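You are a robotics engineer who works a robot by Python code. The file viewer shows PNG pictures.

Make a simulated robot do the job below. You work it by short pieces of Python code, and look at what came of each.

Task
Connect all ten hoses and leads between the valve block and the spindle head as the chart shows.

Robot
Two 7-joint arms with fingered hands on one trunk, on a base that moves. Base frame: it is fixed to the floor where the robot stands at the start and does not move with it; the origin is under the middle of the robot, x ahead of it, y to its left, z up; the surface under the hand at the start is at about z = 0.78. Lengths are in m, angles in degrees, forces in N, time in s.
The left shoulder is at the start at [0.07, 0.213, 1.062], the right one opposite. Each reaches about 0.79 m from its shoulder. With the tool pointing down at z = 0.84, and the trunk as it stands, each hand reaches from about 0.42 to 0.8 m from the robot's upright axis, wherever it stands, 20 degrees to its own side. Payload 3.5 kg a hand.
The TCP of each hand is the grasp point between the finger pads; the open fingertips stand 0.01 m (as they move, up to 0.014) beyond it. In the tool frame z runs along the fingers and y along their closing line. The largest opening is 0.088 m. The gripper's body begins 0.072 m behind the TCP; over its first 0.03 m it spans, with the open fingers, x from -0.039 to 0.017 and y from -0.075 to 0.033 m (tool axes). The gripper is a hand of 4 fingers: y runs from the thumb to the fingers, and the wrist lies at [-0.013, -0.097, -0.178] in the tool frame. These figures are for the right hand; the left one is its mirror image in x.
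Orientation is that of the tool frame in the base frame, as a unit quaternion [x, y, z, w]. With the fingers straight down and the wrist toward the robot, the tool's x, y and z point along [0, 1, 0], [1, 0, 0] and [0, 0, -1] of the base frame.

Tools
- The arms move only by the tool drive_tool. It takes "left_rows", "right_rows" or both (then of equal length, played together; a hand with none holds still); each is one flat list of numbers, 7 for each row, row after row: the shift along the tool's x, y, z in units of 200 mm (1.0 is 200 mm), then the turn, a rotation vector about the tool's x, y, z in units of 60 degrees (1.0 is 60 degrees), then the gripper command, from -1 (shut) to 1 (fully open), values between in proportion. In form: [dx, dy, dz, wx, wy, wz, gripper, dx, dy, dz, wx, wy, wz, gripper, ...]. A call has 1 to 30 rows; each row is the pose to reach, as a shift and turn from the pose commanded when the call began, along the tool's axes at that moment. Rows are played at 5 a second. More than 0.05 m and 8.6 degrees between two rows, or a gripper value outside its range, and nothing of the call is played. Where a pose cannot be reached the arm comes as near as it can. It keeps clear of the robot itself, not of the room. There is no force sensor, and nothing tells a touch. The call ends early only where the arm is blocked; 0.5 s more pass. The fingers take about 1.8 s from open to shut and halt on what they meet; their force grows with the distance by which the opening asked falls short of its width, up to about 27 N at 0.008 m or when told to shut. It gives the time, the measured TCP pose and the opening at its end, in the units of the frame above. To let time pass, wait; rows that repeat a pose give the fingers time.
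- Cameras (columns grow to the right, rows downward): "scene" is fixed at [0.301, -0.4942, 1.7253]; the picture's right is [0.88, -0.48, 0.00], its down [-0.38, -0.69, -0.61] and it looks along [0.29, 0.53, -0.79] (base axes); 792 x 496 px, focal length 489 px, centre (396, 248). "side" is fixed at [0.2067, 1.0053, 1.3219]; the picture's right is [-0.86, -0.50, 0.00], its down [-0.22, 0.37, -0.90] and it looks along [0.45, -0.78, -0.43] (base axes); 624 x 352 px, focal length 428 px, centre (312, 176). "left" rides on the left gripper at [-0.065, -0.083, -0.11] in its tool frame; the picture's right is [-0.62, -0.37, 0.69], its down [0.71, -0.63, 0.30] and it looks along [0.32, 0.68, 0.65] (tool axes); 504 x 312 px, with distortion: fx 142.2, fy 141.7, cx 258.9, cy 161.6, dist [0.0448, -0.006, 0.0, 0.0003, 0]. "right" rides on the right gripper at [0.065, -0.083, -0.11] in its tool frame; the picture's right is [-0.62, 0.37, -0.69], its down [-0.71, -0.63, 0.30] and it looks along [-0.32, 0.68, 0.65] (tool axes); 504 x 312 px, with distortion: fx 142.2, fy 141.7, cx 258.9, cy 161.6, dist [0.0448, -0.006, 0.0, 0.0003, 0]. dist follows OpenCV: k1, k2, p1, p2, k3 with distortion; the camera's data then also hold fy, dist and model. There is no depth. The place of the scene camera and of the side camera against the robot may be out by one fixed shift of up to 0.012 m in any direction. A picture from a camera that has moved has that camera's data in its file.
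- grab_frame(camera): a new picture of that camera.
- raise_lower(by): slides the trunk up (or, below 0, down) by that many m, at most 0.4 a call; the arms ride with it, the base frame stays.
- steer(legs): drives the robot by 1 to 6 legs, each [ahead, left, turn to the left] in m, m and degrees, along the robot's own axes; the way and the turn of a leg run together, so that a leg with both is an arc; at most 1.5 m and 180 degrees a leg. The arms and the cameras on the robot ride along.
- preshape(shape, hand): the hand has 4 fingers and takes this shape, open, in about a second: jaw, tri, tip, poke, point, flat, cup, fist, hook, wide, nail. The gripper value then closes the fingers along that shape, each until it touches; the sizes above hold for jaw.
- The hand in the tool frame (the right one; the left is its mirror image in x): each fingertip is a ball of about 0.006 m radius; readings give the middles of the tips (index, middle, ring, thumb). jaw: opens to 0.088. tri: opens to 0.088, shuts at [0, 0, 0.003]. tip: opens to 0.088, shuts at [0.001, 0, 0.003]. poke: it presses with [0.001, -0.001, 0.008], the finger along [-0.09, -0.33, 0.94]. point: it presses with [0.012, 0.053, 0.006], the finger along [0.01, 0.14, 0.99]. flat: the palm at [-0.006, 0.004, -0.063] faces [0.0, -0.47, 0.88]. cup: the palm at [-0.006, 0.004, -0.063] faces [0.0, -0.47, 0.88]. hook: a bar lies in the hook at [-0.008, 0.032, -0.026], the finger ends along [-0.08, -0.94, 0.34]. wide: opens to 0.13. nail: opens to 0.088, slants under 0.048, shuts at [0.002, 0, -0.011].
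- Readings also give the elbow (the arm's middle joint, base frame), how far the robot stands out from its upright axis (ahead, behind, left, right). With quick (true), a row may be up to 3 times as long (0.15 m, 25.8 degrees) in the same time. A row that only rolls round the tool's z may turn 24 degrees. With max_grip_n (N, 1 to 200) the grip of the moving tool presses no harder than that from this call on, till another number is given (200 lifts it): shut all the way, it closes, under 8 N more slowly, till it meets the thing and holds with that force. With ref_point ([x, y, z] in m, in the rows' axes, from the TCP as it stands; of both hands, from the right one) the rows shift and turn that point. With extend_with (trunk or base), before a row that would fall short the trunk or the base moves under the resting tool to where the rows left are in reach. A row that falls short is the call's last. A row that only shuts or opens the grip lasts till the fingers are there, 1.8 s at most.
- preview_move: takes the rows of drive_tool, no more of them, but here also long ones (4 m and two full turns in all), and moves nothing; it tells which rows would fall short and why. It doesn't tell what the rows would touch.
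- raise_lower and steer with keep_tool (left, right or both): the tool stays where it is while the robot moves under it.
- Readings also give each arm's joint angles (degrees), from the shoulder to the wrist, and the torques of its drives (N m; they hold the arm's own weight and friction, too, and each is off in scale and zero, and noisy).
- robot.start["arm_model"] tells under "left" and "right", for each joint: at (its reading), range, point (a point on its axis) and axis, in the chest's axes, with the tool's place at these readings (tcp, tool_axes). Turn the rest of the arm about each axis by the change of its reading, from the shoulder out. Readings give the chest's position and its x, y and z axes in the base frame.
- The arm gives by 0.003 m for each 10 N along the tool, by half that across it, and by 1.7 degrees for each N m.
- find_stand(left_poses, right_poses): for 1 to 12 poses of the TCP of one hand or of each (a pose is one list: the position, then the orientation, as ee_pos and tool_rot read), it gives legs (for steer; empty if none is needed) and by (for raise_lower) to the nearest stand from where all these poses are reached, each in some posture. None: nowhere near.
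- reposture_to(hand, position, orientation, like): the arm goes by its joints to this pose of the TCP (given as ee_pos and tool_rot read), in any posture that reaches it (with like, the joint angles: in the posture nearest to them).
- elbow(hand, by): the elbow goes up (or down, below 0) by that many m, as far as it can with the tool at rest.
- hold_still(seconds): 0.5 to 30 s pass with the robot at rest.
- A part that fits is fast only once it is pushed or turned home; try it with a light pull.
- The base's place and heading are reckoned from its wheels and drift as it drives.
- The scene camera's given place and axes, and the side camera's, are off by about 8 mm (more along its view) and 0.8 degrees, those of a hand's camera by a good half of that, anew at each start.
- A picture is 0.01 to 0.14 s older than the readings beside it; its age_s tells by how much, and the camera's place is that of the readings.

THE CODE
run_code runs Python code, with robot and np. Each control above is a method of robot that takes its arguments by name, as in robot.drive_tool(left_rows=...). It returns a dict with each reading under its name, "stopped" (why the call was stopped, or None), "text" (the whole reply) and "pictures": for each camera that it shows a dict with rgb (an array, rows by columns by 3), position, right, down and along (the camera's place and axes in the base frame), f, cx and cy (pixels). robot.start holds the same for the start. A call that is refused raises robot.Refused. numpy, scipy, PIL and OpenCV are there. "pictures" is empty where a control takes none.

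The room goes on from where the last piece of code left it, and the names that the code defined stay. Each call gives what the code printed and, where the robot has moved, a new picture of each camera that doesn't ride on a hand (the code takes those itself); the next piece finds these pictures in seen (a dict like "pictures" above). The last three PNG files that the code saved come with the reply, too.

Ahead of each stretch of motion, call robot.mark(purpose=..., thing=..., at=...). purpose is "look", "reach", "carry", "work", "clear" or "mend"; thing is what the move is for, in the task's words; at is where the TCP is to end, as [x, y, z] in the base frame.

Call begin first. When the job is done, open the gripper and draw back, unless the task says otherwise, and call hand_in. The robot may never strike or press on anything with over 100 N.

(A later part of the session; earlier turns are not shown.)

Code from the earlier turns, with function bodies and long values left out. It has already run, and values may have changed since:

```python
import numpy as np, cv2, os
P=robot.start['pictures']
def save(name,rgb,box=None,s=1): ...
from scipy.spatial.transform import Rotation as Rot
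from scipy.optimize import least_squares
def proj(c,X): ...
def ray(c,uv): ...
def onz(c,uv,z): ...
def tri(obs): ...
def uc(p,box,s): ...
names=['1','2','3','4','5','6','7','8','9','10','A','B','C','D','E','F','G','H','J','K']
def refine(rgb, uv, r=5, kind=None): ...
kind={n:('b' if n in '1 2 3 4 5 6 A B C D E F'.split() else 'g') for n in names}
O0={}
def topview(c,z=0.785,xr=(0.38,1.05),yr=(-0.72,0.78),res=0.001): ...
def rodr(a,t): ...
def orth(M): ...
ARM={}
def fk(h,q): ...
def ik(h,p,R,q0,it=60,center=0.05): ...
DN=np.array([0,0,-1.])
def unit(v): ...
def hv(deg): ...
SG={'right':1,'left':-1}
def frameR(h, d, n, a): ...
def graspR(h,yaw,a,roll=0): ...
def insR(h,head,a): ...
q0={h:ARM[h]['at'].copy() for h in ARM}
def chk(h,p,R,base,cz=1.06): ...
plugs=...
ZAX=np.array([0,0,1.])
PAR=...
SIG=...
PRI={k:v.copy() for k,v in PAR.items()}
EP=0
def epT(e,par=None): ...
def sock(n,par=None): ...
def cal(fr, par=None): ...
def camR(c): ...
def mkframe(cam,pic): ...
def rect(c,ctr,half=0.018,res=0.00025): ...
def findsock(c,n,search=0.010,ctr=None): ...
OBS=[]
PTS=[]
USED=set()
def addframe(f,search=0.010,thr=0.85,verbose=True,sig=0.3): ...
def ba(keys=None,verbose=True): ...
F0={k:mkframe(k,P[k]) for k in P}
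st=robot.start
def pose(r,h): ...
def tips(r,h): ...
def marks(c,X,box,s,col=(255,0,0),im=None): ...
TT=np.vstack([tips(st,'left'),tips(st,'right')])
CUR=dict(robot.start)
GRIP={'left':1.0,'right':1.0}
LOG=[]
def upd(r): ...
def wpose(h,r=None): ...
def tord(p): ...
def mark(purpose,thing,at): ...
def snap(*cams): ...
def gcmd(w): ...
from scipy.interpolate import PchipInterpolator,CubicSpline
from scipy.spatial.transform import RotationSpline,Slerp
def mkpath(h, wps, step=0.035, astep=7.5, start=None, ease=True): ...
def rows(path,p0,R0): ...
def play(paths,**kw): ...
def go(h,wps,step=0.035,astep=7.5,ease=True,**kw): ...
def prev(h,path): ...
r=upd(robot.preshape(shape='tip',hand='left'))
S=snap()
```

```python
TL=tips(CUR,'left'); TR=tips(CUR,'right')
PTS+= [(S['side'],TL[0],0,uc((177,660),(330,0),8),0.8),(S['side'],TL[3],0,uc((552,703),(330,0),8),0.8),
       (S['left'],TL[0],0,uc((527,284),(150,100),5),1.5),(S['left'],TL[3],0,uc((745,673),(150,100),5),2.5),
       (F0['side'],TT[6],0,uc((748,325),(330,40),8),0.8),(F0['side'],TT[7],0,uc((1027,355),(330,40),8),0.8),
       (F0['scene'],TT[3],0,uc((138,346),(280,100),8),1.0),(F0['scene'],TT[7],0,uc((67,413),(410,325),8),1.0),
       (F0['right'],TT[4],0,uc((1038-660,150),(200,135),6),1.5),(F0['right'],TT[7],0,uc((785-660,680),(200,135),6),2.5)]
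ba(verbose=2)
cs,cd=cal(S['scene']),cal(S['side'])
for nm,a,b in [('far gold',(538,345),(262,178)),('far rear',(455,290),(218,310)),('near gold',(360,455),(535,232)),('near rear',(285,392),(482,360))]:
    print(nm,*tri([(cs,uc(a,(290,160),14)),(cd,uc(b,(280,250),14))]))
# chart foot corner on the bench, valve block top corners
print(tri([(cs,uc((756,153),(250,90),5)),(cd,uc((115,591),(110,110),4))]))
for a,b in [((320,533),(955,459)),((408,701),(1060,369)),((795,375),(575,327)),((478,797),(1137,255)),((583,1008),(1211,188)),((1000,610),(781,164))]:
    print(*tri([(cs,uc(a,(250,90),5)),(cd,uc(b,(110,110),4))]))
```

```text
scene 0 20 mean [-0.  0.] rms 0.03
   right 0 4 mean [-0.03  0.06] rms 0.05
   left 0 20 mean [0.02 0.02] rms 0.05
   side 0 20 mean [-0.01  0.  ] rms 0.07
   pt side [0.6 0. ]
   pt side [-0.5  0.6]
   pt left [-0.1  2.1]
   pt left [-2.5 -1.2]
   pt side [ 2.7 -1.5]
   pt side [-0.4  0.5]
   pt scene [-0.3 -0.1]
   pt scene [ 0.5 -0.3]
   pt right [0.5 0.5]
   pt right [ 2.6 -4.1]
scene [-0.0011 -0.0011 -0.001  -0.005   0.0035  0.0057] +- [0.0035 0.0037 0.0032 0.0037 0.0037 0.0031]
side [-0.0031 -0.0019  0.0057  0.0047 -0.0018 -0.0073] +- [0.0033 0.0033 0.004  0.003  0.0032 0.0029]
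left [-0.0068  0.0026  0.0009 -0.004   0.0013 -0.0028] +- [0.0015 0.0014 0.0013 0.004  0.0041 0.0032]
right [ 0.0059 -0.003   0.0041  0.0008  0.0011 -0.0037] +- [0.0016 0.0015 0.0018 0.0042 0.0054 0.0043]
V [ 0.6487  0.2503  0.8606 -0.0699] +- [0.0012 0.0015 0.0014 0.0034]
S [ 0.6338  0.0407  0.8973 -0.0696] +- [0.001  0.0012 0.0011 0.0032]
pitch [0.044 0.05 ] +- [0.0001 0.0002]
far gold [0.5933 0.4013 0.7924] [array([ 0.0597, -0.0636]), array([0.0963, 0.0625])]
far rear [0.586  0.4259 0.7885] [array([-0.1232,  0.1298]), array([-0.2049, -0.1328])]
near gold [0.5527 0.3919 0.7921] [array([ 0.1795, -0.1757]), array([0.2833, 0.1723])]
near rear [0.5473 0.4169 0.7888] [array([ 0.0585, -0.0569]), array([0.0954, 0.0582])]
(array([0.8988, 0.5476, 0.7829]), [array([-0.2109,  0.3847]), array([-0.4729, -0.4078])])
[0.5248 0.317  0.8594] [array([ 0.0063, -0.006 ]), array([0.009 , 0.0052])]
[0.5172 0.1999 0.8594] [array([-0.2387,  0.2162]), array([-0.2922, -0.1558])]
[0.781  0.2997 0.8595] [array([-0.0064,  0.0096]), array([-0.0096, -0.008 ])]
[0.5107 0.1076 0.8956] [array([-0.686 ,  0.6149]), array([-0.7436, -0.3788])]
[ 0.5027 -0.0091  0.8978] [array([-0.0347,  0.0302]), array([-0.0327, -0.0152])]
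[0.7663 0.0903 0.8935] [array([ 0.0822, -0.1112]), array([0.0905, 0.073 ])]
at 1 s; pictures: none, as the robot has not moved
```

```python
Rg=graspR('left',-73,60); pg=np.array([0.589,0.416,0.790])
mark('reach','black lead, first plug',pg)
path=mkpath('left',[(pg+[0,-0.03,0.14],Rg,gcmd(0.032))])
prev('left',path+mkpath('left',[(pg,)],start=path[-1][:2]))
play({'left':path}); S1=snap('left'); addframe(S1['left'],0.008)
go('left',[(pg+[0,0,0.035],)]); S=snap(); addframe(S['left'],0.008)
print(CUR['left_fingertips'])
ba(verbose=2)
save('a.png',np.vstack([S1['left']['rgb'],S['left']['rgb']]),None,2)
save('b.png',marks(cal(S['left']),np.vstack([tips(CUR,'left'),pg]),(200,120,400,280),6))
save('c.png',marks(cal(S['side']),np.vstack([tips(CUR,'left'),pg]),(220,170,380,310),7))
```

```text
every row is in reach
left fingertips at the last pose, as now bent (base frame): [[0.636, 0.428, 0.79], [0.579, 0.437, 0.818], [0.571, 0.45, 0.817], [0.541, 0.399, 0.79]]
left at [0.5882 0.3863 0.9304] err mm [-0.8  0.3  0.4] deg [-0.2 -0.1  0. ] open 0.031 q [141.2, 60.9, 26.5, 87.7, 25.9, -15.4, -28.9] t 4.2
left [('1', [0.9, 0.5]), ('2', [0.9, -0.1]), ('3', [1.3, 0.5]), ('4', [1.3, -0.0]), ('5', [1.7, 0.6]), ('6', [1.8, 0.1]), ('7', [2.0, 0.7]), ('8', [2.1, 0.2]), ('9', [2.3, 0.7]), ('10', [2.0, 0.4])]
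left at [0.5902 0.4145 0.8259] err mm [ 1.2 -1.5  0.9] deg [0. 0. 0.] open 0.0316 q [122.8, 62.2, 25.9, 80.8, 9.5, -13.9, -32.0] t 5.7
left [('3', [0.8, 1.6]), ('5', [0.9, 1.8]), ('7', [0.9, 1.9]), ('8', [1.3, 1.5]), ('9', [0.4, 2.3]), ('10', [0.8, 1.8])]
[[-0.0002, 0.0225, 0.0032], [0.0067, -0.0034, -0.0394], [0.021, -0.0067, -0.0461], [0.0, -0.0233, 0.0029]]
   scene 0 20 mean [-0.  0.] rms 0.04
   right 0 4 mean [-0.01  0.06] rms 0.05
   left 0 20 mean [-0.    0.07] rms 0.09
   side 0 20 mean [-0.01  0.  ] rms 0.08
   left 0 10 mean [-0.11  0.35] rms 0.29
   left 0 6 mean [ 0.29 -0.32] rms 0.31
   pt side [1.  0.2]
   pt side [-0.4  0.7]
   pt left [0. 2.]
   pt left [-2.3 -1.4]
   pt side [ 2.8 -1.9]
   pt side [-0.3  0.1]
   pt scene [-0.2  0.2]
   pt scene [ 0.6 -0.8]
   pt right [0.4 0.5]
   pt right [ 2.6 -4.2]
scene [-0.0024  0.0005 -0.0027 -0.0032  0.005   0.006 ] +- [0.0033 0.0034 0.003  0.0032 0.0033 0.0028]
side [-0.0038 -0.0033  0.0015  0.0028 -0.0027 -0.0055] +- [0.003  0.0029 0.0026 0.0028 0.003  0.0023]
left [-0.0064  0.0029  0.0009 -0.0024 -0.0022 -0.0007] +- [0.0011 0.0009 0.0011 0.0016 0.0025 0.0025]
right [ 0.0059 -0.003   0.0041  0.0004  0.0014 -0.0034] +- [0.0016 0.0015 0.0017 0.004  0.0053 0.0042]
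V [ 0.6499  0.2515  0.8601 -0.0689] +- [0.001  0.0009 0.0009 0.0026]
S [ 0.6346  0.0413  0.8964 -0.0699] +- [0.0009 0.0008 0.0009 0.0026]
pitch [0.0441 0.0502] +- [0.0001 0.0001]
at 6 s; pictures: scene, side, a.png, b.png, c.png
```

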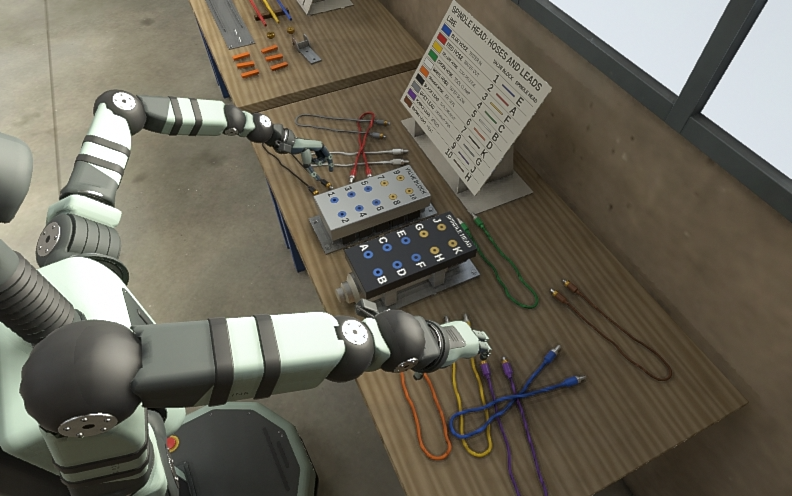

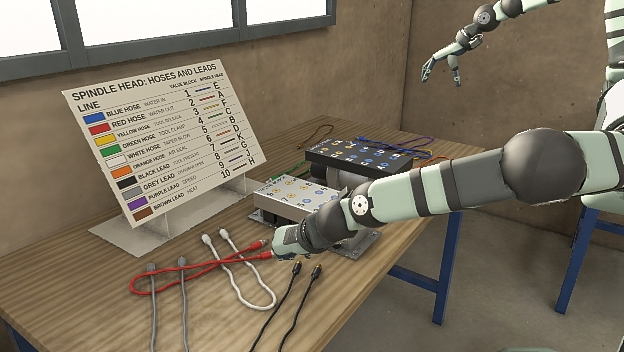

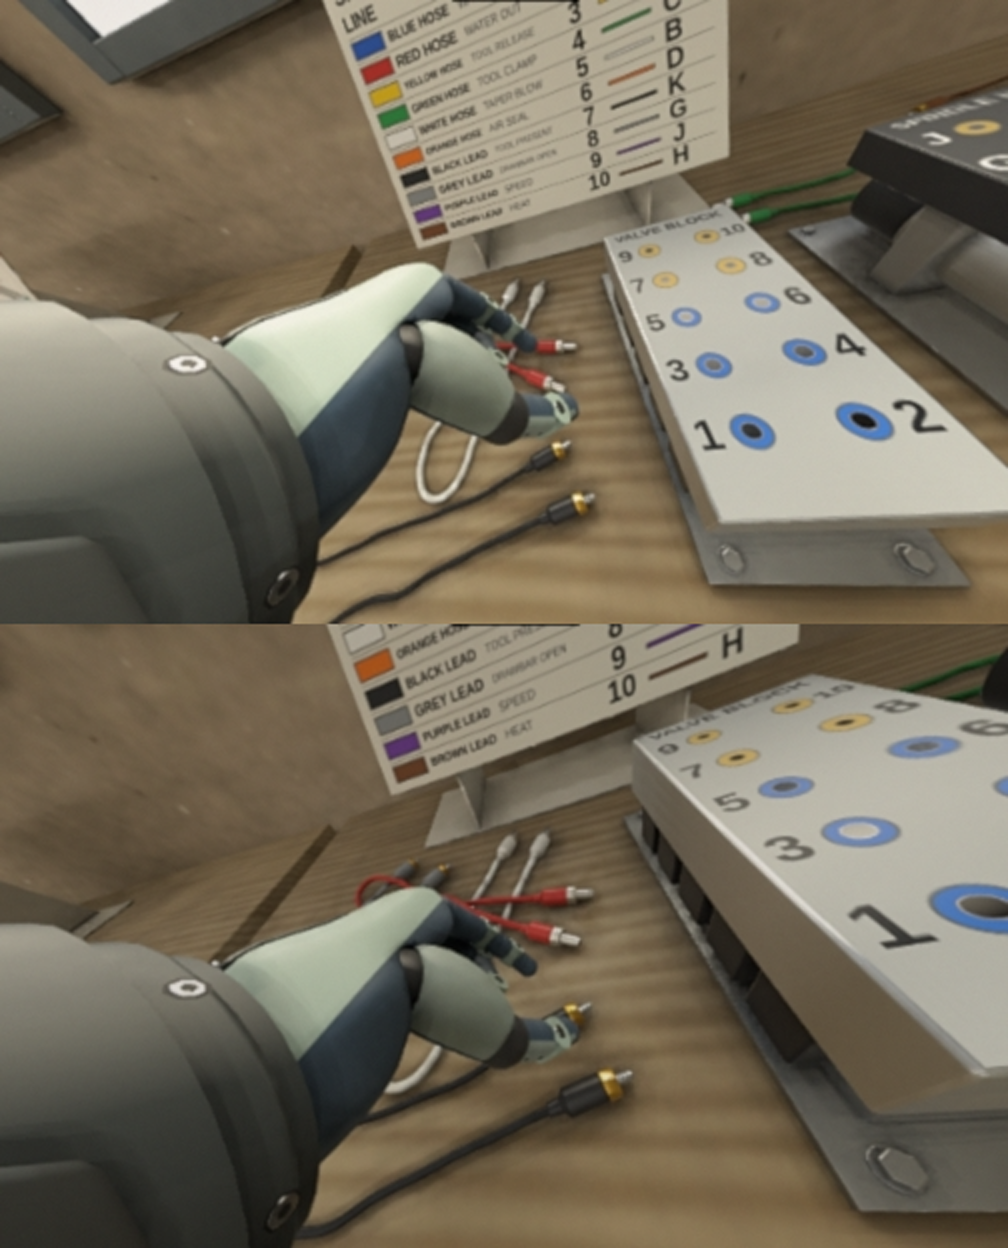

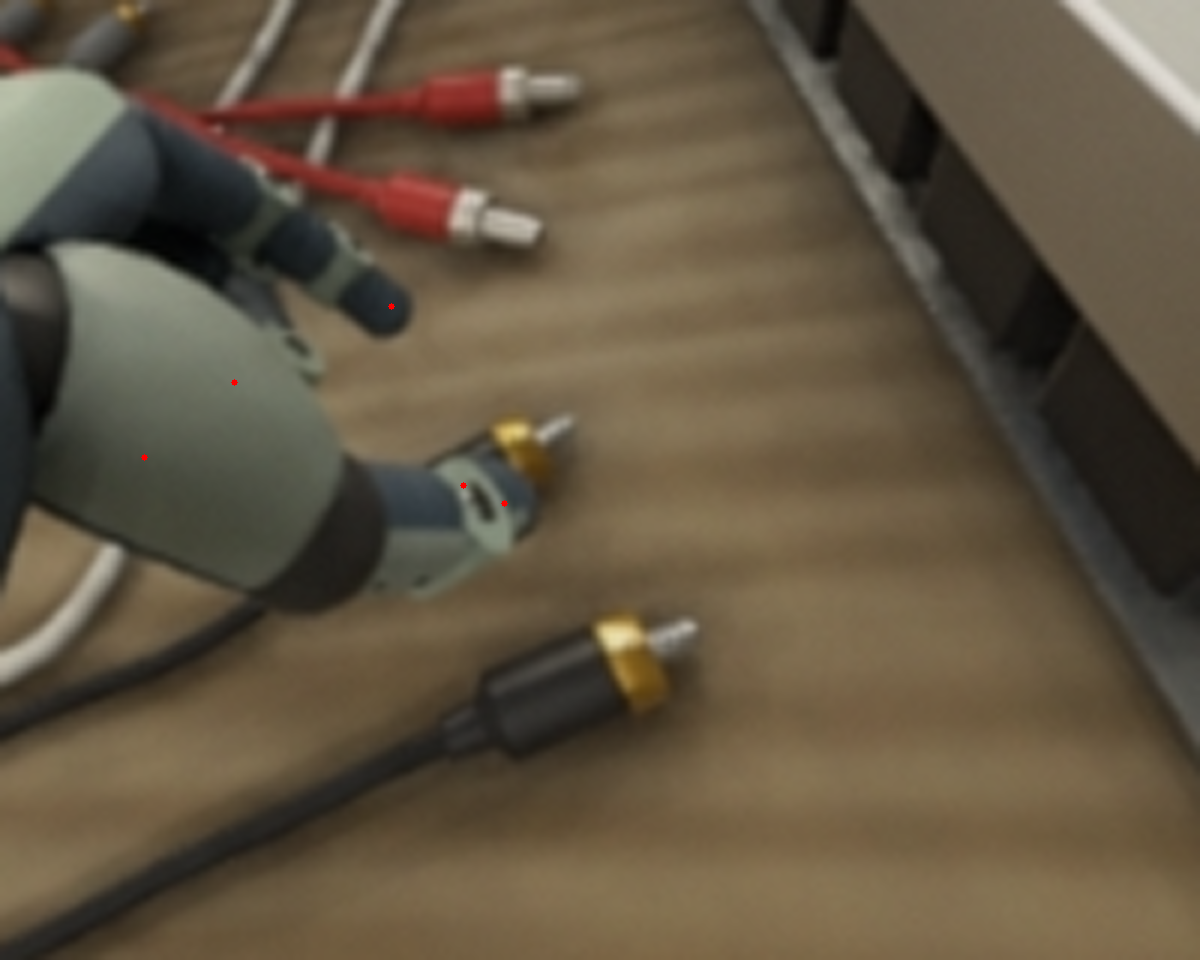

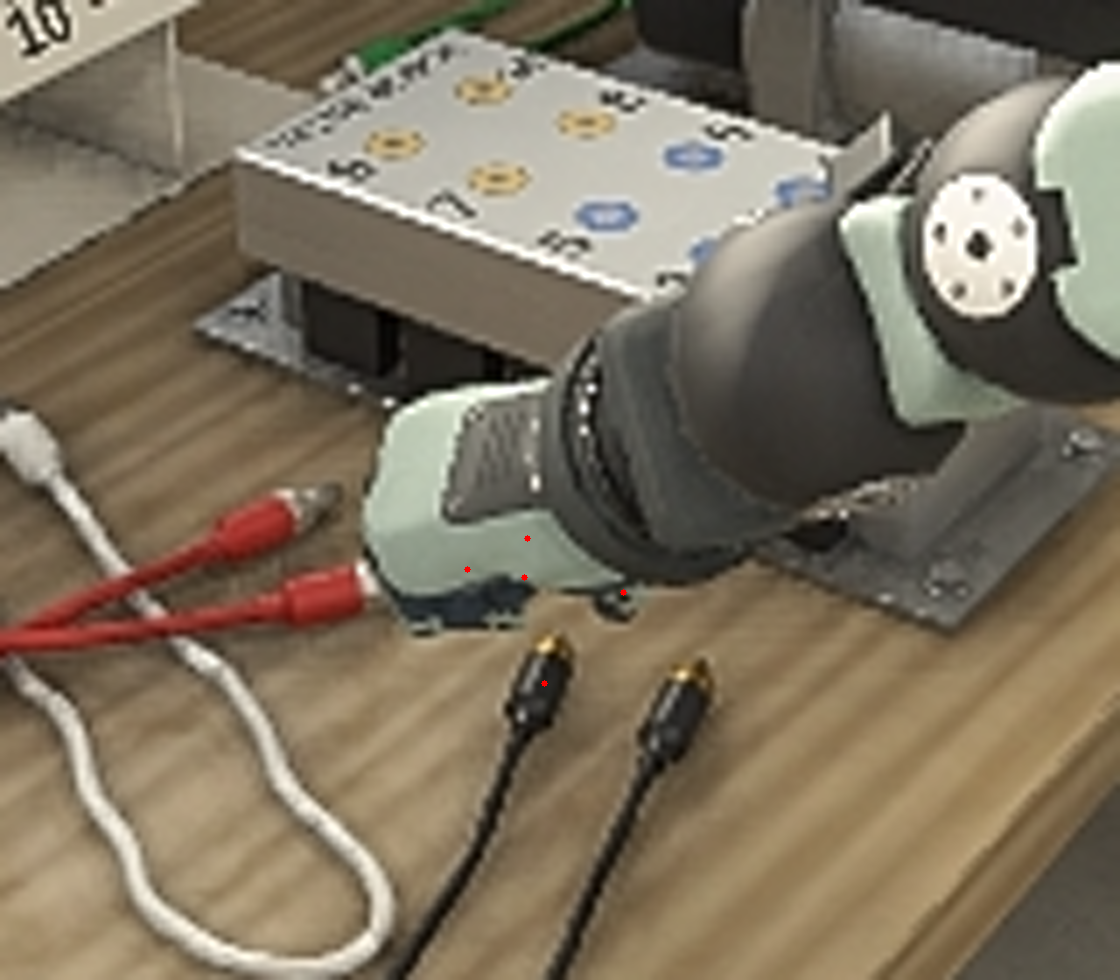

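```python
cl=cal(S['left']); cl1=cal(S1['left']); cs=cal(S['scene']); cd=cal(S['side'])
B=(200,120)
Q=onz(cl,[uc(p,B,6) for p in [(697,628),(648,656),(617,668),(500,714),(445,740),(480,680),(520,757),(600,620),(642,714),(575,421),(523,452)]],0.789); print(Q)
print('len',np.linalg.norm(Q[1:5]-Q[0],axis=1))
def diam(c,u1,u2,X):
    a,b=ray(c,u1)[0],ray(c,u2)[0]; return np.arccos(a@b)*np.linalg.norm(X-c['position'])
print(diam(cl,uc((480,680),B,6),uc((520,757),B,6),Q[3]),diam(cl,uc((605,618),B,6),uc((650,712),B,6),Q[2]))
SEG={'lead':[(0,0.012,0.0025),(0.012,0.0195,0.008),(0.0195,0.042,0.0075),(0.042,0.051,0.004)],
     'hose':[(0,0.017,0.004),(0.017,0.024,0.008),(0.024,0.046,0.008),(0.046,0.054,0.005)]}
def outline(c,tip,d,typ):
    L=[]
    for s0,s1,r in SEG[typ]:
        v=unit(tip-d*(s0+s1)/2-c['position']); n=unit(np.cross(d,v)); m=np.cross(d,n)
        th=np.linspace(0,2*np.pi,25); circ=r*(np.outer(np.cos(th),n)+np.outer(np.sin(th),m))
        pts=proj(c,np.vstack([tip-d*s0+circ,tip-d*s1+circ])).astype(np.float32)
        L.append(cv2.convexHull(pts)[:,0,:])
    return L
def zoom(c,X,half=30,size=700,plugs=(),pts=(),socks=(),gain=1.0):
    u=proj(c,X)[0]; x0,y0=int(round(u[0]))-half,int(round(u[1]))-half; s=size/(2*half)
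    M=np.array([[1/s,0,x0+0.5/s-0.5],[0,1/s,y0+0.5/s-0.5]])
    im=cv2.warpAffine(c['rgb'],M,(size,size),flags=cv2.INTER_CUBIC|cv2.WARP_INVERSE_MAP)
    if gain!=1: im=(255*(im/255.)**(1/gain)).astype(np.uint8)
    T=lambda U:np.round(((np.atleast_2d(U)-[x0,y0]+.5)*s-.5)).astype(np.int32)
    for tip,d,typ in plugs:
        for l in outline(c,tip,d,typ): cv2.polylines(im,[T(l)],True,(0,255,0),1,cv2.LINE_AA)
    for p in pts: cv2.circle(im,tuple(int(v) for v in T(proj(c,p))[0]),3,(255,0,0),-1)
    for n in socks:
        th=np.linspace(0,2*np.pi,25); cv2.polylines(im,[T(proj(c,sock(n)+0.004*np.stack([np.cos(th),np.sin(th),0*th],1)))],True,(255,0,255),1,cv2.LINE_AA)
    return im,(lambda p:uc(p,(x0,y0),s))
tipN=Q[0]; dN=unit(Q[0]-Q[3]); tipF=Q[9]; dF=hv(-73); print(np.degrees(np.arctan2(dN[1],dN[0])))
pl=[(tipN,dN,'lead'),(tipF,dF,'lead')]; m=(tipN+tipF)/2-0.02*dN
save('a.png',np.vstack([np.hstack([zoom(cl,m,45,plugs=pl)[0],zoom(cl1,m,32,plugs=pl)[0]]),np.hstack([zoom(cs,m,20,plugs=pl)[0],zoom(cd,m,25,plugs=pl)[0]])]))
```

```text
[[0.5554 0.3816 0.789 ]
 [0.5525 0.3907 0.789 ]
 [0.5515 0.3963 0.789 ]
 [0.5476 0.4173 0.789 ]
 [0.5452 0.4273 0.789 ]
 [0.5533 0.4196 0.789 ]
 [0.541  0.4153 0.789 ]
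 [0.5594 0.3968 0.789 ]
 [0.5442 0.3944 0.789 ]
 [0.598  0.3908 0.789 ]
 [0.5937 0.4026 0.789 ]]
len [0.0096 0.0152 0.0365 0.0469]
0.01261480619030131 0.014997879860243483
-77.73638889538569
at 6 s; pictures: a.png
```

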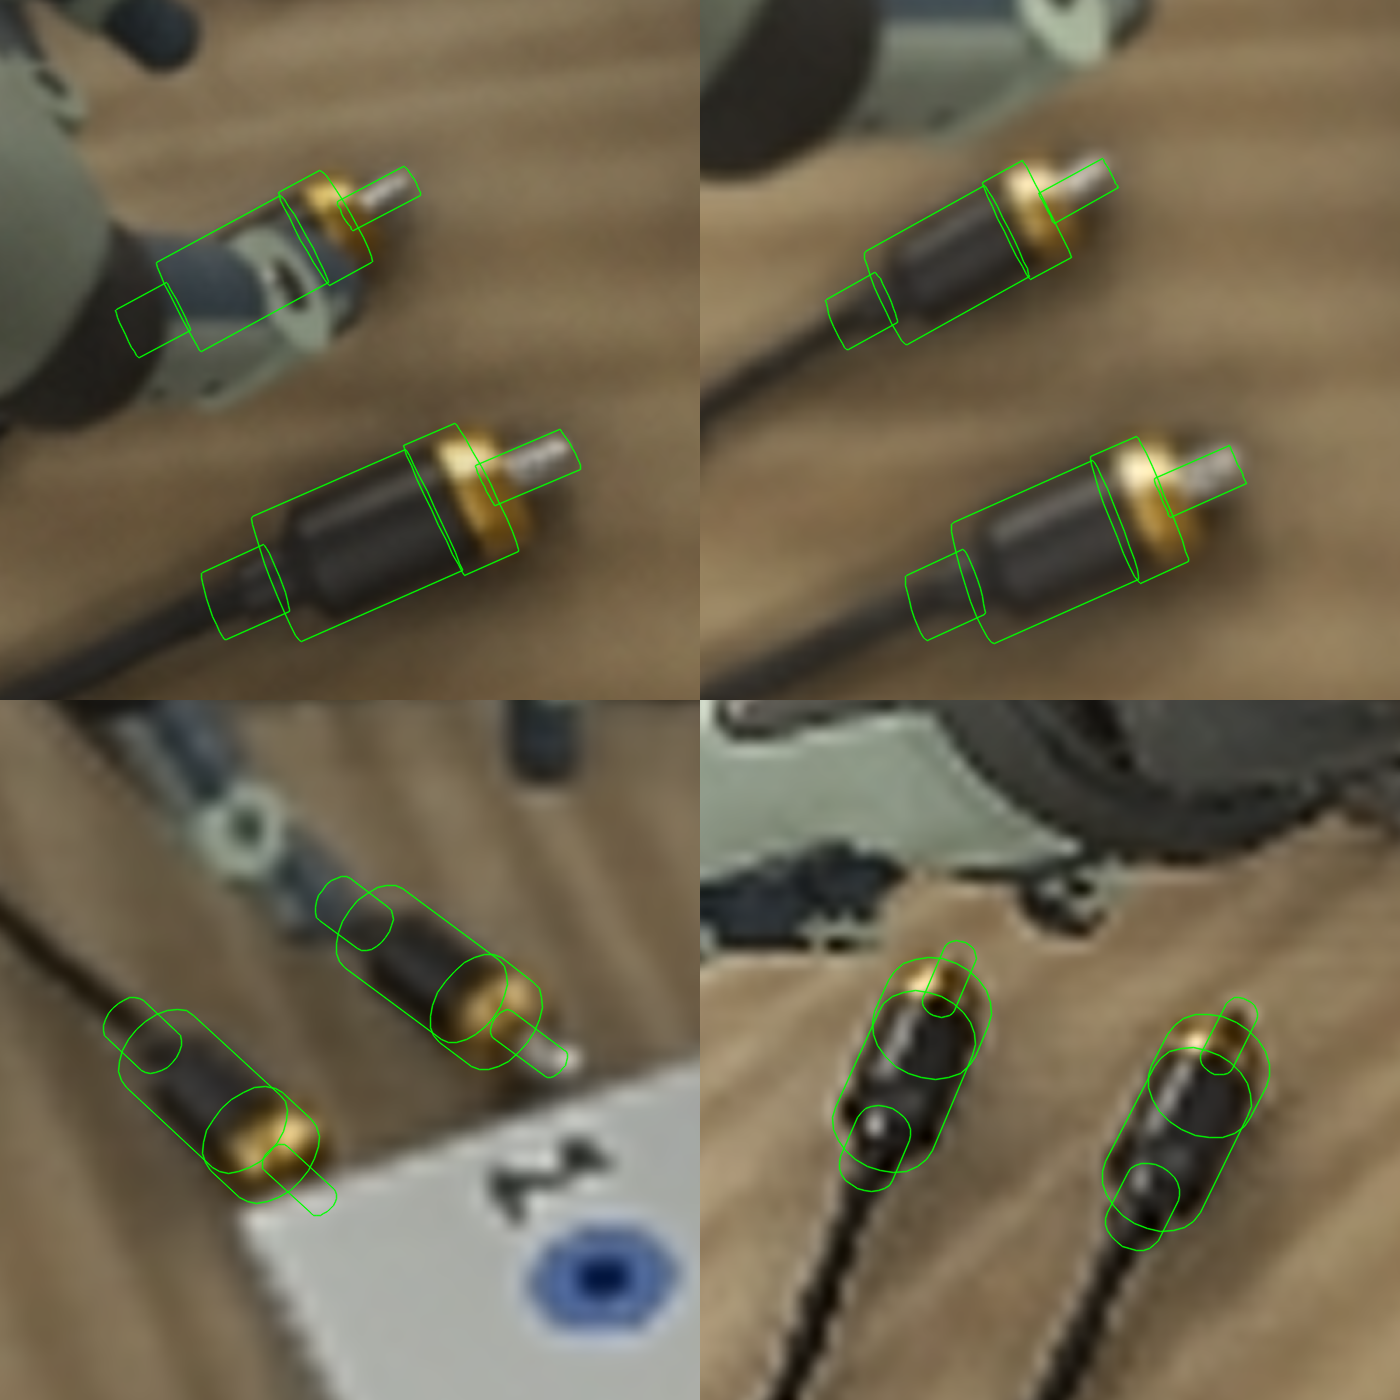

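```python
SEG['lead']=[(0,0.009,0.0022),(0.009,0.015,0.0075),(0.015,0.037,0.0065),(0.037,0.046,0.0035)]
CAMT={'left':np.array([-0.065,-0.083,-0.11]),'right':np.array([0.065,-0.083,-0.11])}
for fr in (F0['left'],S1['left'],S['left'],snap('left')['left']):
    p,R=pose(fr.get('rd',robot.start),'left'); print(R.T@(fr['p0']-p), np.degrees(Rot.from_matrix(R.T@fr['R0']).as_rotvec()))
PIN=np.array([0,-0.0004,0.003])
pin=tipF-0.028*dF; pin[2]=0.7885
pg=pin-Rg@PIN
mark('reach','black lead, first plug',pg)
go('left',[(pg,Rg)],step=0.012)
S=snap(); cl=cal(S['left']); cs=cal(S['scene']); cd=cal(S['side']); pl=[(tipF,dF,'lead')]
save('a.png',np.hstack([zoom(cl,pin,40,plugs=pl,pts=tips(CUR,'left')[[0,3]])[0],zoom(cs,pin,20,plugs=pl,pts=tips(CUR,'left')[[0,3]])[0]]))
print(tips(CUR,'left'))
```

```text
[-0.0672 -0.0831 -0.1105] [ -45.0031  -43.8606 -128.2525]
[-0.0668 -0.082  -0.1106] [ -45.0059  -43.7014 -128.4433]
[-0.0638 -0.0829 -0.1101] [ -44.8787  -43.8044 -128.4397]
[-0.0638 -0.0829 -0.1101] [ -44.8787  -43.8044 -128.4397]
left at [0.5893 0.4199 0.7912] err mm [-0.4  0.8  0.1] deg [ 0.  -0.3  0. ] open 0.0316 q [115.5, 61.4, 26.7, 77.9, 3.7, -13.2, -32.0] t 6.9
[[0.6113 0.4248 0.7887]
 [0.5784 0.4433 0.8219]
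 [0.5707 0.4573 0.8206]
 [0.5675 0.4117 0.7886]]
at 7 s; pictures: scene, side, a.png
```

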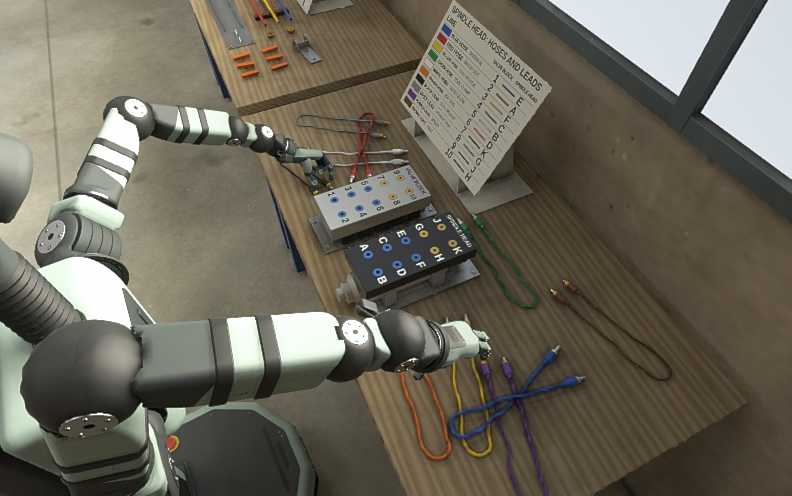

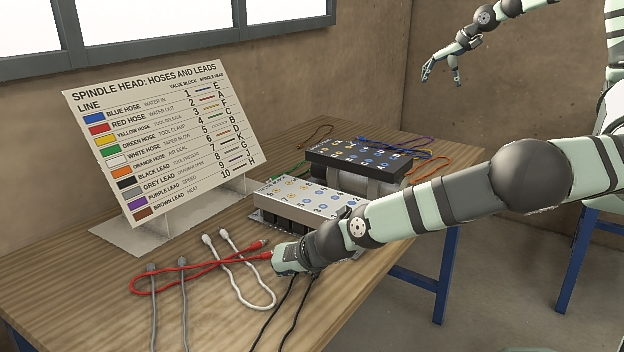

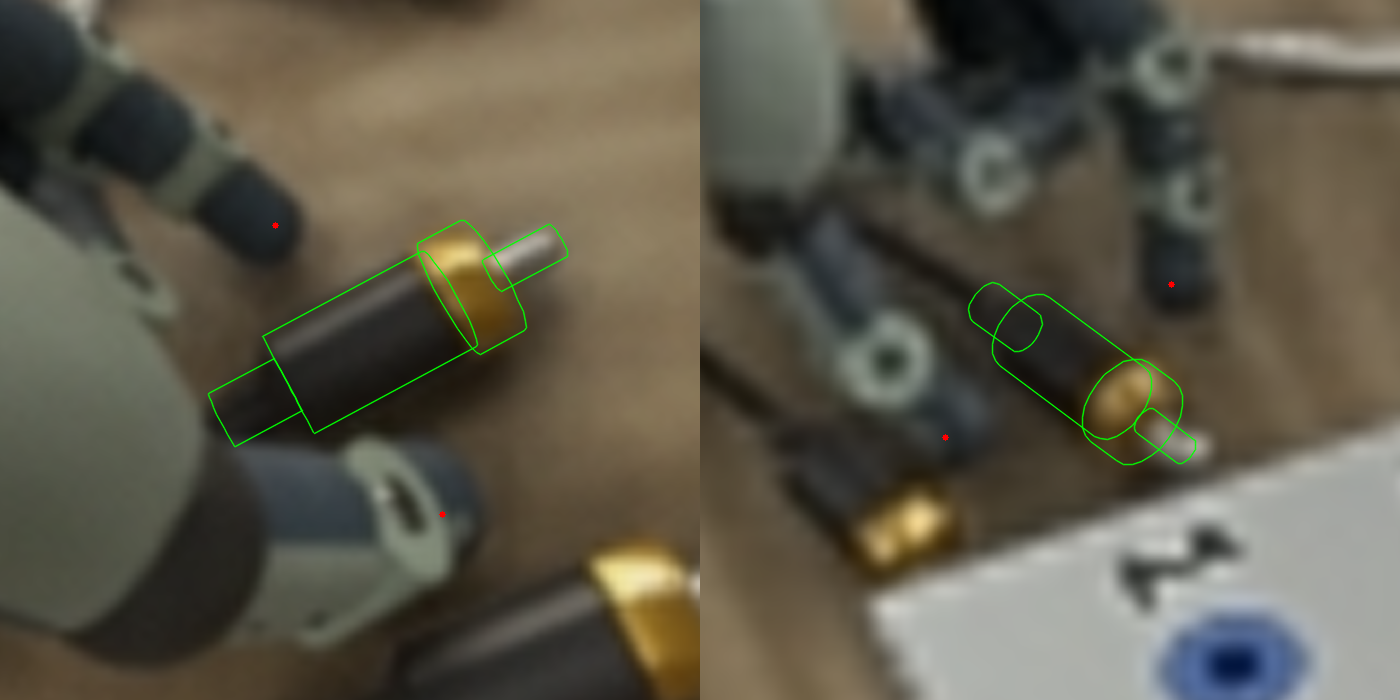

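```python
def grip(h,g,n=1,**kw):
    r=upd(robot.drive_tool(**{h+'_rows':[0,0,0,0,0,0,float(g)]*n},**kw)); GRIP[h]=g
    print(h,'open',CUR[h+'_opening'],'tips',np.array(CUR[h+'_fingertips'])[[0,3]].tolist(),'t',CUR['time_s']); return r
grip('left',-1)
S=snap(); cl=cal(S['left']); cs=cal(S['scene'])
save('a.png',np.hstack([zoom(cl,pin,40,plugs=pl,pts=tips(CUR,'left')[[0,3]])[0],zoom(cs,pin,20,plugs=pl,pts=tips(CUR,'left')[[0,3]])[0]]))
for h in ('left','right'):
  for fr in [F0[h]]+[l[h] for l in LOG if h in l]:
    rd=fr.get('rd',robot.start); p,R=pose(rd,h); t,Rf,_,_=fk(h,np.radians(rd[h+'_joint angles']))
    print(h,rd['time_s'],p,'cam',fr['p0'],(R.T@(fr['p0']-p)*1000).round(1), np.degrees(Rot.from_matrix(R.T@fr['R0']).as_rotvec()).round(2),'fk',(np.array(rd['chest position'])+np.array(rd['chest axes']).T@t-p).round(4))
```

```text
left open 0.0064 tips [[-0.0001, 0.0078, 0.0025], [-0.0009, -0.0112, 0.0029]] t 8.6
left 0.0 [0.5325 0.2106 1.1247] cam [0.4498 0.1433 1.2354] [ -67.2  -83.1 -110.5] [ -45.    -43.86 -128.25] fk [-0.0026 -0.0023  0.0017]
left 0.9 [0.5324 0.2103 1.125 ] cam [0.4497 0.143  1.2358] [ -67.2  -83.1 -110.6] [ -44.99  -43.8  -128.26] fk [-0.0026 -0.002   0.0017]
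left 4.2 [0.5882 0.3863 0.9304] cam [0.5103 0.3604 1.0596] [ -66.8  -82.  -110.6] [ -45.01  -43.7  -128.44] fk [-0.0013 -0.0013  0.0019]
left 5.7 [0.5902 0.4145 0.8259] cam [0.5107 0.3906 0.9531] [ -63.8  -82.9 -110.1] [ -44.88  -43.8  -128.44] fk [-0.002   0.0008  0.0006]
left 5.7 [0.5902 0.4145 0.8259] cam [0.5107 0.3906 0.9531] [ -63.8  -82.9 -110.1] [ -44.88  -43.8  -128.44] fk [-0.002   0.0008  0.0006]
left 6.9 [0.5893 0.4199 0.7912] cam [0.5101 0.3951 0.9187] [ -64.5  -82.3 -110.5] [ -45.05  -43.72 -128.34] fk [-0.0017  0.0004  0.001 ]
left 8.6 [0.5885 0.4197 0.7922] cam [0.5101 0.3938 0.9203] [ -65.9  -81.6 -110.6] [ -44.97  -43.73 -128.32] fk [-0.0011  0.0006  0.0011]
right 0.0 [ 0.5182 -0.2598  1.0398] cam [ 0.4353 -0.1922  1.1483] [  67.6  -83.2 -108.3] [-45.09  43.82 128.38] fk [-0.0037  0.0006  0.0009]
right 0.9 [ 0.518  -0.2601  1.0403] cam [ 0.4352 -0.1925  1.1488] [  67.6  -83.1 -108.3] [-45.08  43.76 128.39] fk [-0.0032  0.0008  0.0009]
right 5.7 [ 0.5175 -0.2588  1.0397] cam [ 0.4348 -0.1919  1.1484] [  66.6  -83.  -108.7] [-45.03  43.78 128.44] fk [-0.0024  0.0014  0.0007]
right 6.9 [ 0.5177 -0.2587  1.0396] cam [ 0.435  -0.1918  1.1483] [  66.6  -83.  -108.7] [-45.04  43.75 128.44] fk [-0.0025  0.0014  0.0007]
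right 8.6 [ 0.5174 -0.2589  1.0397] cam [ 0.4347 -0.192   1.1484] [  66.6  -83.  -108.7] [-45.02  43.79 128.44] fk [-0.0027  0.0013  0.0009]
at 9 s; pictures: scene, side, a.png
```

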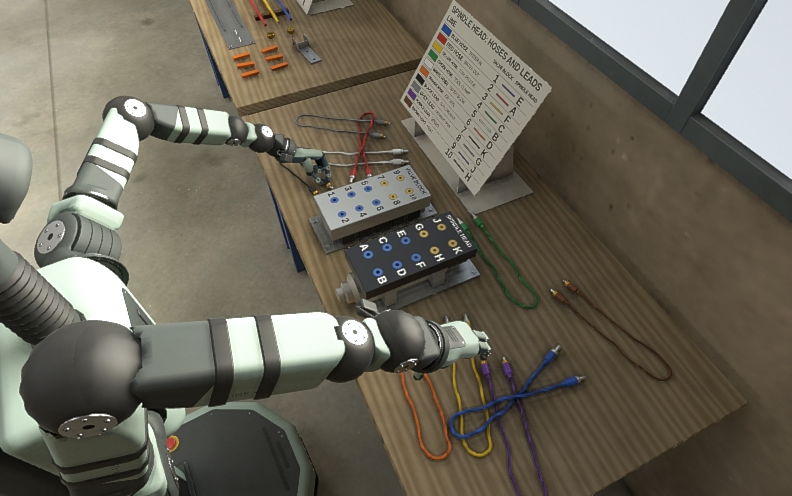

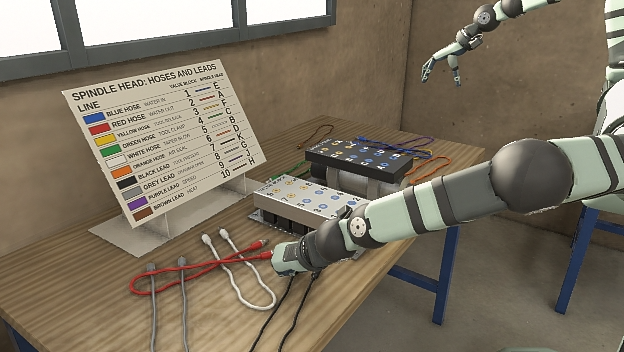

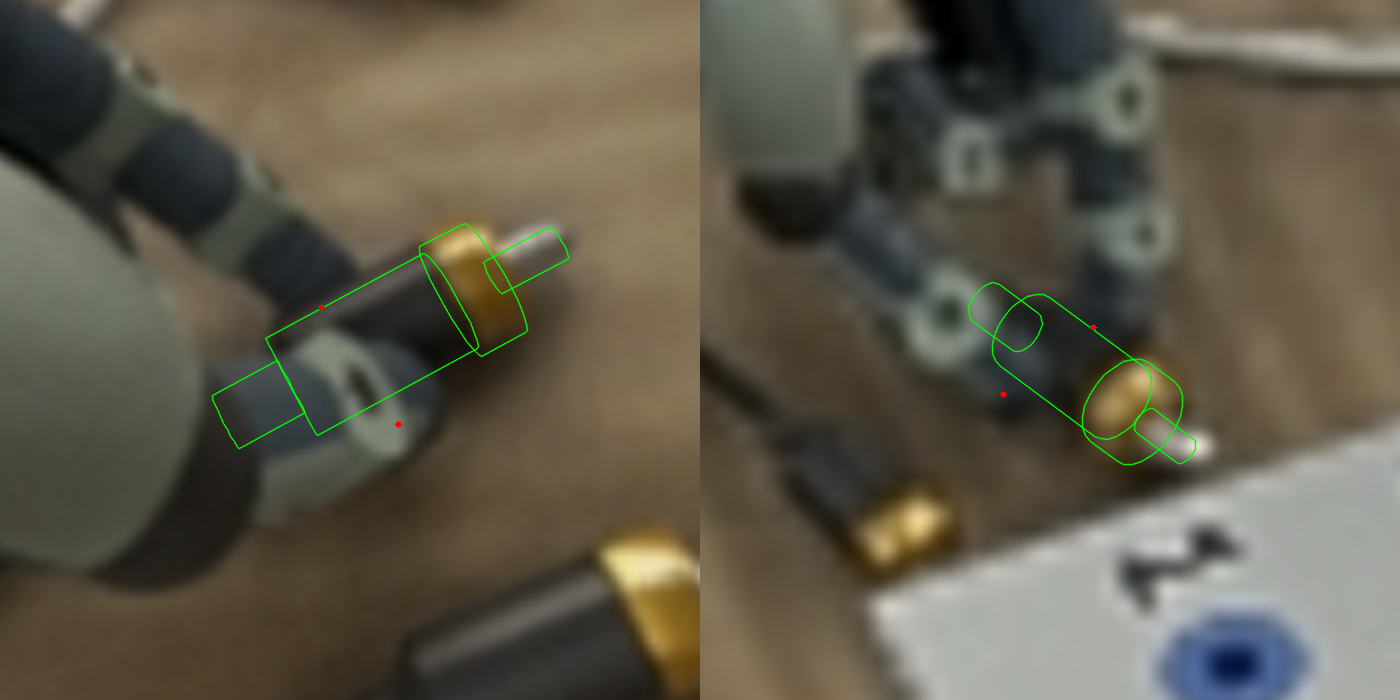

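```python
mark('carry','black lead, first plug',sock('7')+[0,0,0.04])
go('left',[(pg+[0,0,0.02],),(pg+[0.005,0,0.10],)],step=0.025)
S=snap(); cl=cal(S['left']); cs=cal(S['scene']); cd=cal(S['side'])
p,R=wpose('left'); tipT=Rg.T@(tipF-pg); dT=Rg.T@dF; pl=[(p+R@tipT,R@dT,'lead')]
print(CUR['left_opening'],CUR['left_fingertips'])
save('a.png',np.hstack([zoom(cl,p,40,plugs=pl,pts=tips(CUR,'left')[[0,3]])[0],zoom(cs,p,20,plugs=pl,pts=tips(CUR,'left')[[0,3]])[0]]))
save('b.png',S['left']['rgb'],None,2)
```

```text
left at [0.5965 0.4189 0.8908] err mm [ 1.8 -0.2 -0.3] deg [0.1 0.3 0. ] open 0.0073 q [132.1, 61.8, 26.8, 80.2, 19.2, -18.2, -32.7] t 10.2
0.0073 [[-0.0031, 0.0083, 0.004], [0.0064, -0.0005, -0.0489], [0.0214, -0.0038, -0.0556], [-0.0002, -0.0111, 0.0023]]
at 10 s; pictures: scene, side, a.png, b.png
```

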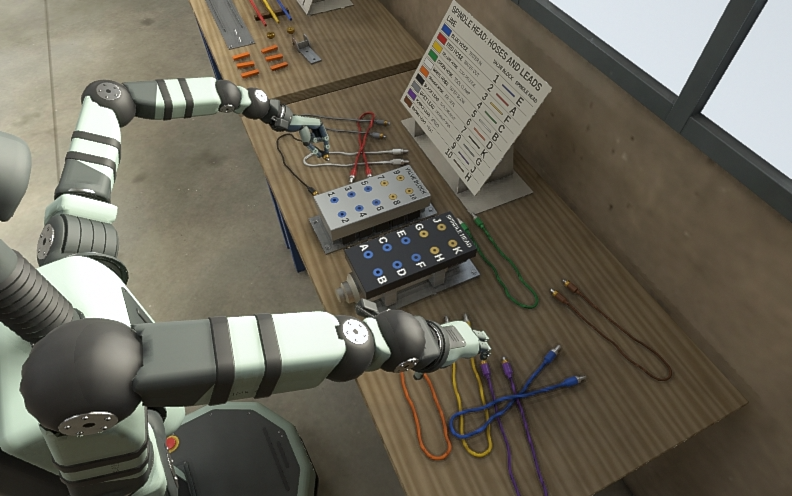

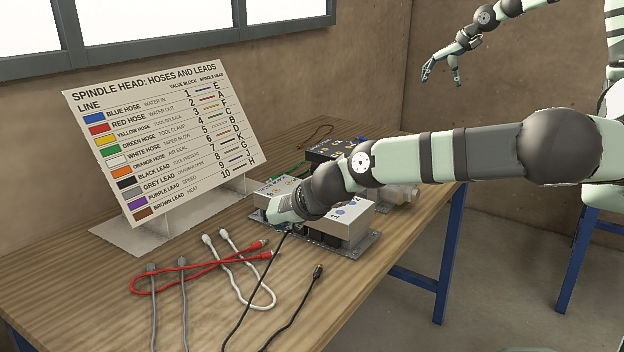

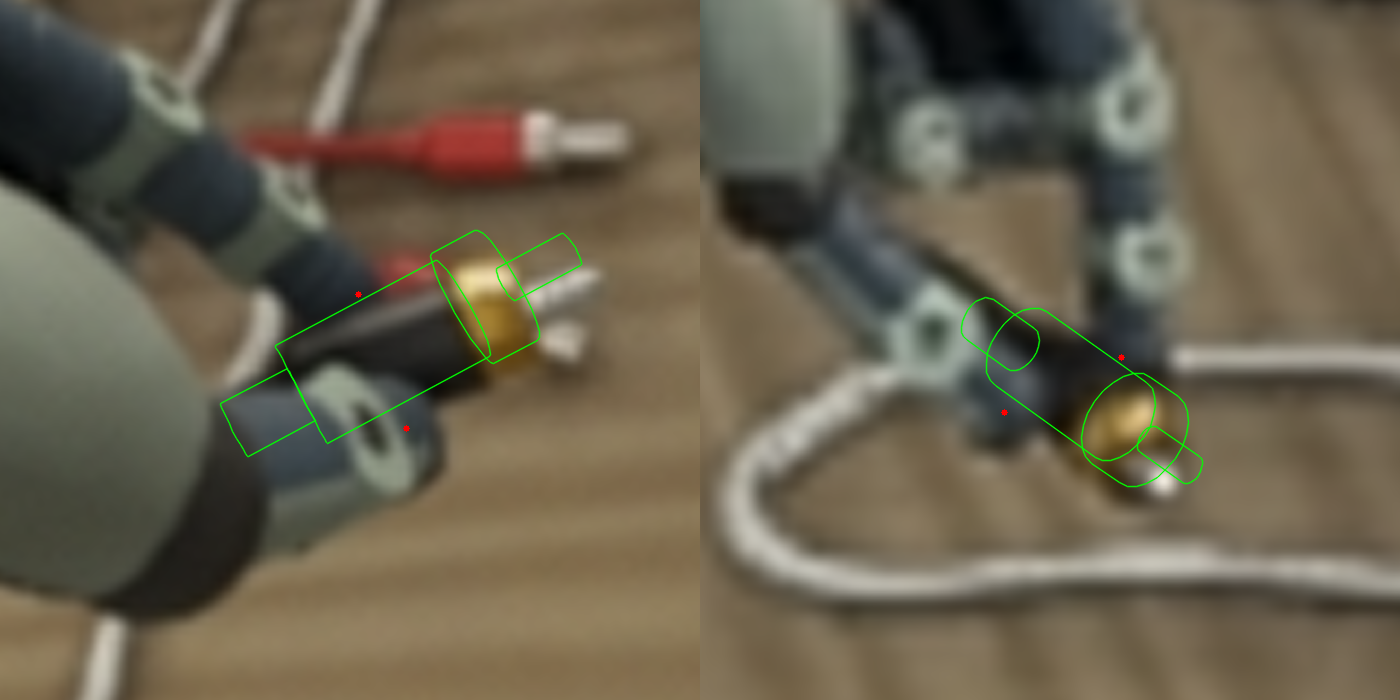

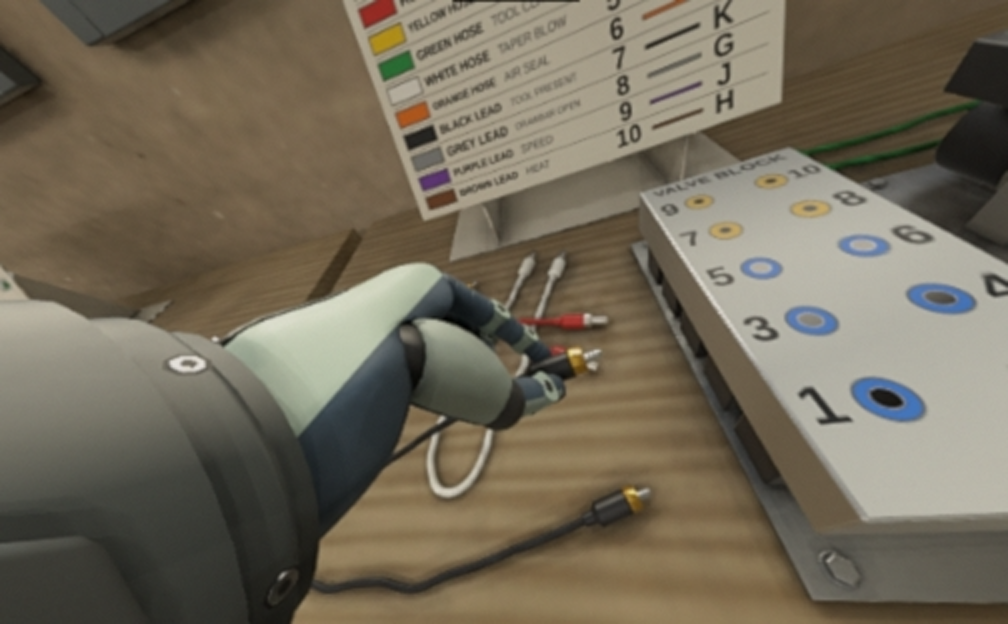

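```python
def dirv(d0,a,b):
    e1=unit(np.cross(d0,[0.31,0.57,0.76])); e2=np.cross(d0,e1); return unit(d0+a*e1+b*e2)
def fitplug(picks,tip0,d0,pinch=None,sp=0.001,sd=0.3):
    # picks: (camera, s or None, pixel, sigma)
    def res(x):
        tip=x[:3]; d=dirv(d0,x[3],x[4]); r=[x[3]/sd,x[4]/sd]+list((tip-tip0)/0.02)
        for c,s,uv,sg in picks:
            if s is not None: r+=list((proj(c,tip-s*d)[0]-uv)/sg)
            else:
                a,b=proj(c,np.array([tip,tip-0.04*d])); t=unit(b-a); r.append(((uv-a)@[-t[1],t[0]])/sg)
        if pinch is not None:
            e=pinch-tip; r+=list((e-(e@d)*d)/sp)
        return np.array(r)
    s=least_squares(res,np.r_[tip0,0,0],x_scale=[.001]*3+[.03]*2); sdv=np.sqrt(np.diag(np.linalg.inv(s.jac.T@s.jac)))
    print('fit res',s.fun[5:].round(1),'sd mm',(sdv[:3]*1000).round(1),'deg',np.degrees(sdv[3:]).round(1))
    return s.x[:3],dirv(d0,s.x[3],s.x[4])
_,uL=zoom(cl,p,40); _,uS=zoom(cs,p,20)
pc=tips(CUR,'left')[[0,3]].mean(0)
tip,d=fitplug([(cl,0,uL((600,283)),.4),(cl,0.012,uL((493,318)),.5),(cl,None,uL((300,388)),.6),(cs,0,uS((465,485)),.5),(cs,0.012,uS((415,438)),.5),(cs,None,uS((245,280)),.7)],pl[0][0],pl[0][1],pc,0.002)
tipT=R.T@(tip-p); dT=R.T@d; print(tipT,dT,np.degrees(np.arctan2(-dT[0],dT[2])),np.degrees(np.arcsin(dT[1])))
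pl=[(tip,d,'lead')]
save('a.png',np.hstack([zoom(cl,p,40,plugs=pl)[0],zoom(cs,p,20,plugs=pl)[0]]))
def align(a,b):
    v=np.cross(a,b); s=np.linalg.norm(v); return np.eye(3) if s<1e-9 else rodr(v/s,np.arctan2(s,a@b))
def inspose(h,head,tipT,dT,tipW):
    R=insR(h,head,60); R=R@align(dT,R.T@DN); return tipW-R@tipT,R
for hd in (-20,-10,0,10):
    pi,Ri=inspose('left',hd,tipT,dT,sock('7')-[0,0,0.009]); q,e,m=chk('left',pi,Ri,(0,0,0)); print(hd,pi,'cam',pi+Ri@CAMT['left'],np.degrees(q).round(),round(e,3),round(m))
```

```text
fit res [-1.1 -0.2  1.3 -0.1  0.2 -0.7  0.2 -0.1  0.3 -0.8  0.2  0.  -0.1] sd mm [0.8 0.3 1.2] deg [4.6 2.5]
[-0.0244 -0.0062  0.0162] [-0.8524 -0.1645  0.4964] 59.78427766954914 -9.468574544655162
-20 [0.6936 0.2729 0.881 ] cam [0.6014 0.3934 0.8665] [  82.   36.   62.   28.  -35.  -66. -132.] 0.0 26
-10 [0.6937 0.2726 0.881 ] cam [0.5821 0.3752 0.8665] [  96.   40.   34.   48.  -46.  -37. -121.] 0.0 38
0 [0.6939 0.2723 0.881 ] cam [0.5661 0.354  0.8665] [ 106.   40.   22.   65.  -42.  -18. -123.] 0.0 42
10 [0.6942 0.272  0.881 ] cam [0.5541 0.3302 0.8665] [ 113.   38.   16.   76.  -37.   -2. -122.] 0.0 47
at 10 s; pictures: a.png
```

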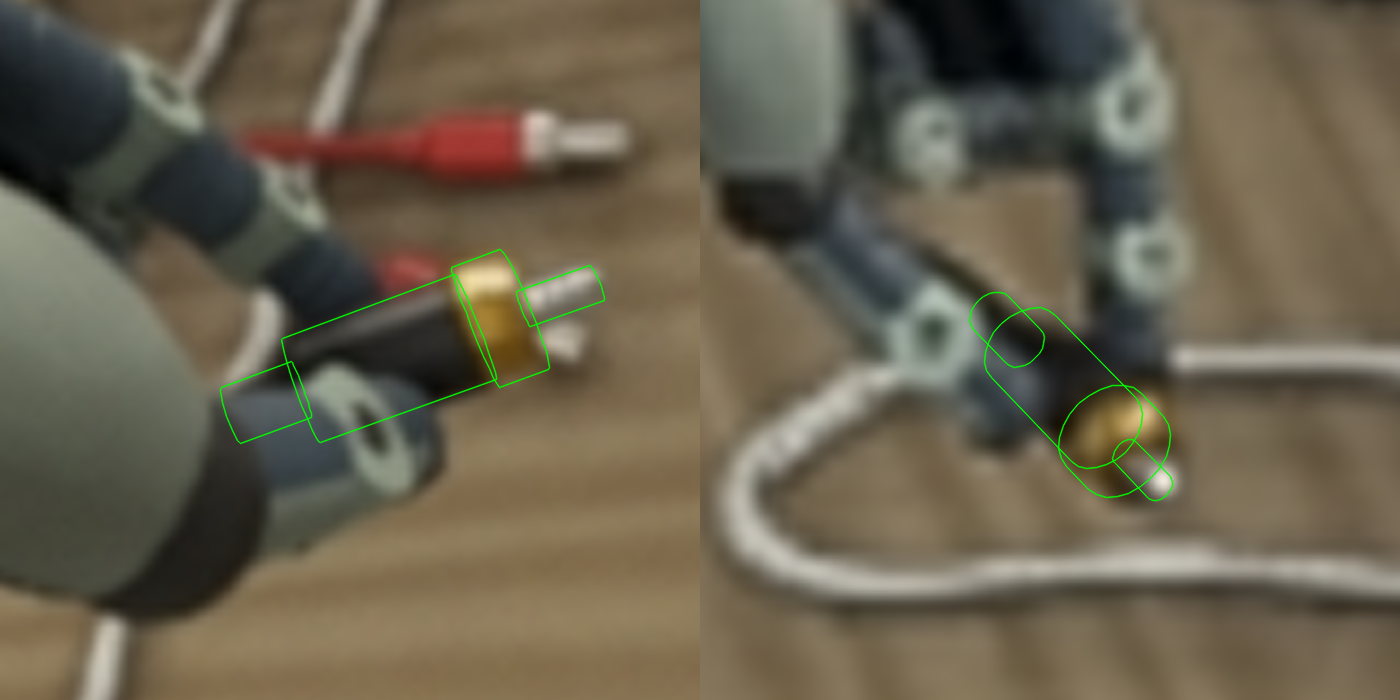

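```python
pi,Ri=inspose('left',-10,tipT,dT,sock('7')+[0,0,0.015])
p,R=wpose('left'); sl=Slerp([0,1],Rot.from_matrix([R,Ri]))
path=mkpath('left',[(np.array([0.66,0.33,0.945]),sl(0.7).as_matrix()),(pi+[0,0.005,0.025],Ri),(pi,)])
prev('left',path)
play({'left':path})
S=snap(); cl=cal(S['left']); cs=cal(S['scene']); cd=cal(S['side'])
p,R=wpose('left'); pl=[(p+R@tipT,R@dT,'lead')]; m=pl[0][0]
print(CUR['left_opening'],CUR['left_fingertips'])
Z=[zoom(cl,m,35,500,plugs=pl,socks=['7']),zoom(cs,m,20,500,plugs=pl,socks=['7']),zoom(cd,m,20,500,plugs=pl,socks=['7'])]
save('a.png',np.hstack([z[0] for z in Z]))
save('b.png',S['left']['rgb'],None,2)
```

```text
every row is in reach
left fingertips at the last pose, as now bent (base frame): [[0.693, 0.262, 0.901], [0.655, 0.285, 0.935], [0.657, 0.289, 0.949], [0.696, 0.282, 0.901]]
left at [0.6939 0.2727 0.9033] err mm [ 0.2  0.1 -1.7] deg [-0.   0.2 -0.3] open 0.0001 q [101.4, 41.0, 30.7, 52.8, -45.4, -36.4, -120.9] t 14.9
0.0001 [[-0.0031, -0.0067, -0.0006], [0.0081, -0.0038, -0.0398], [0.0211, -0.0056, -0.0456], [0.004, 0.004, -0.0011]]
at 15 s; pictures: scene, side, a.png, b.png
```

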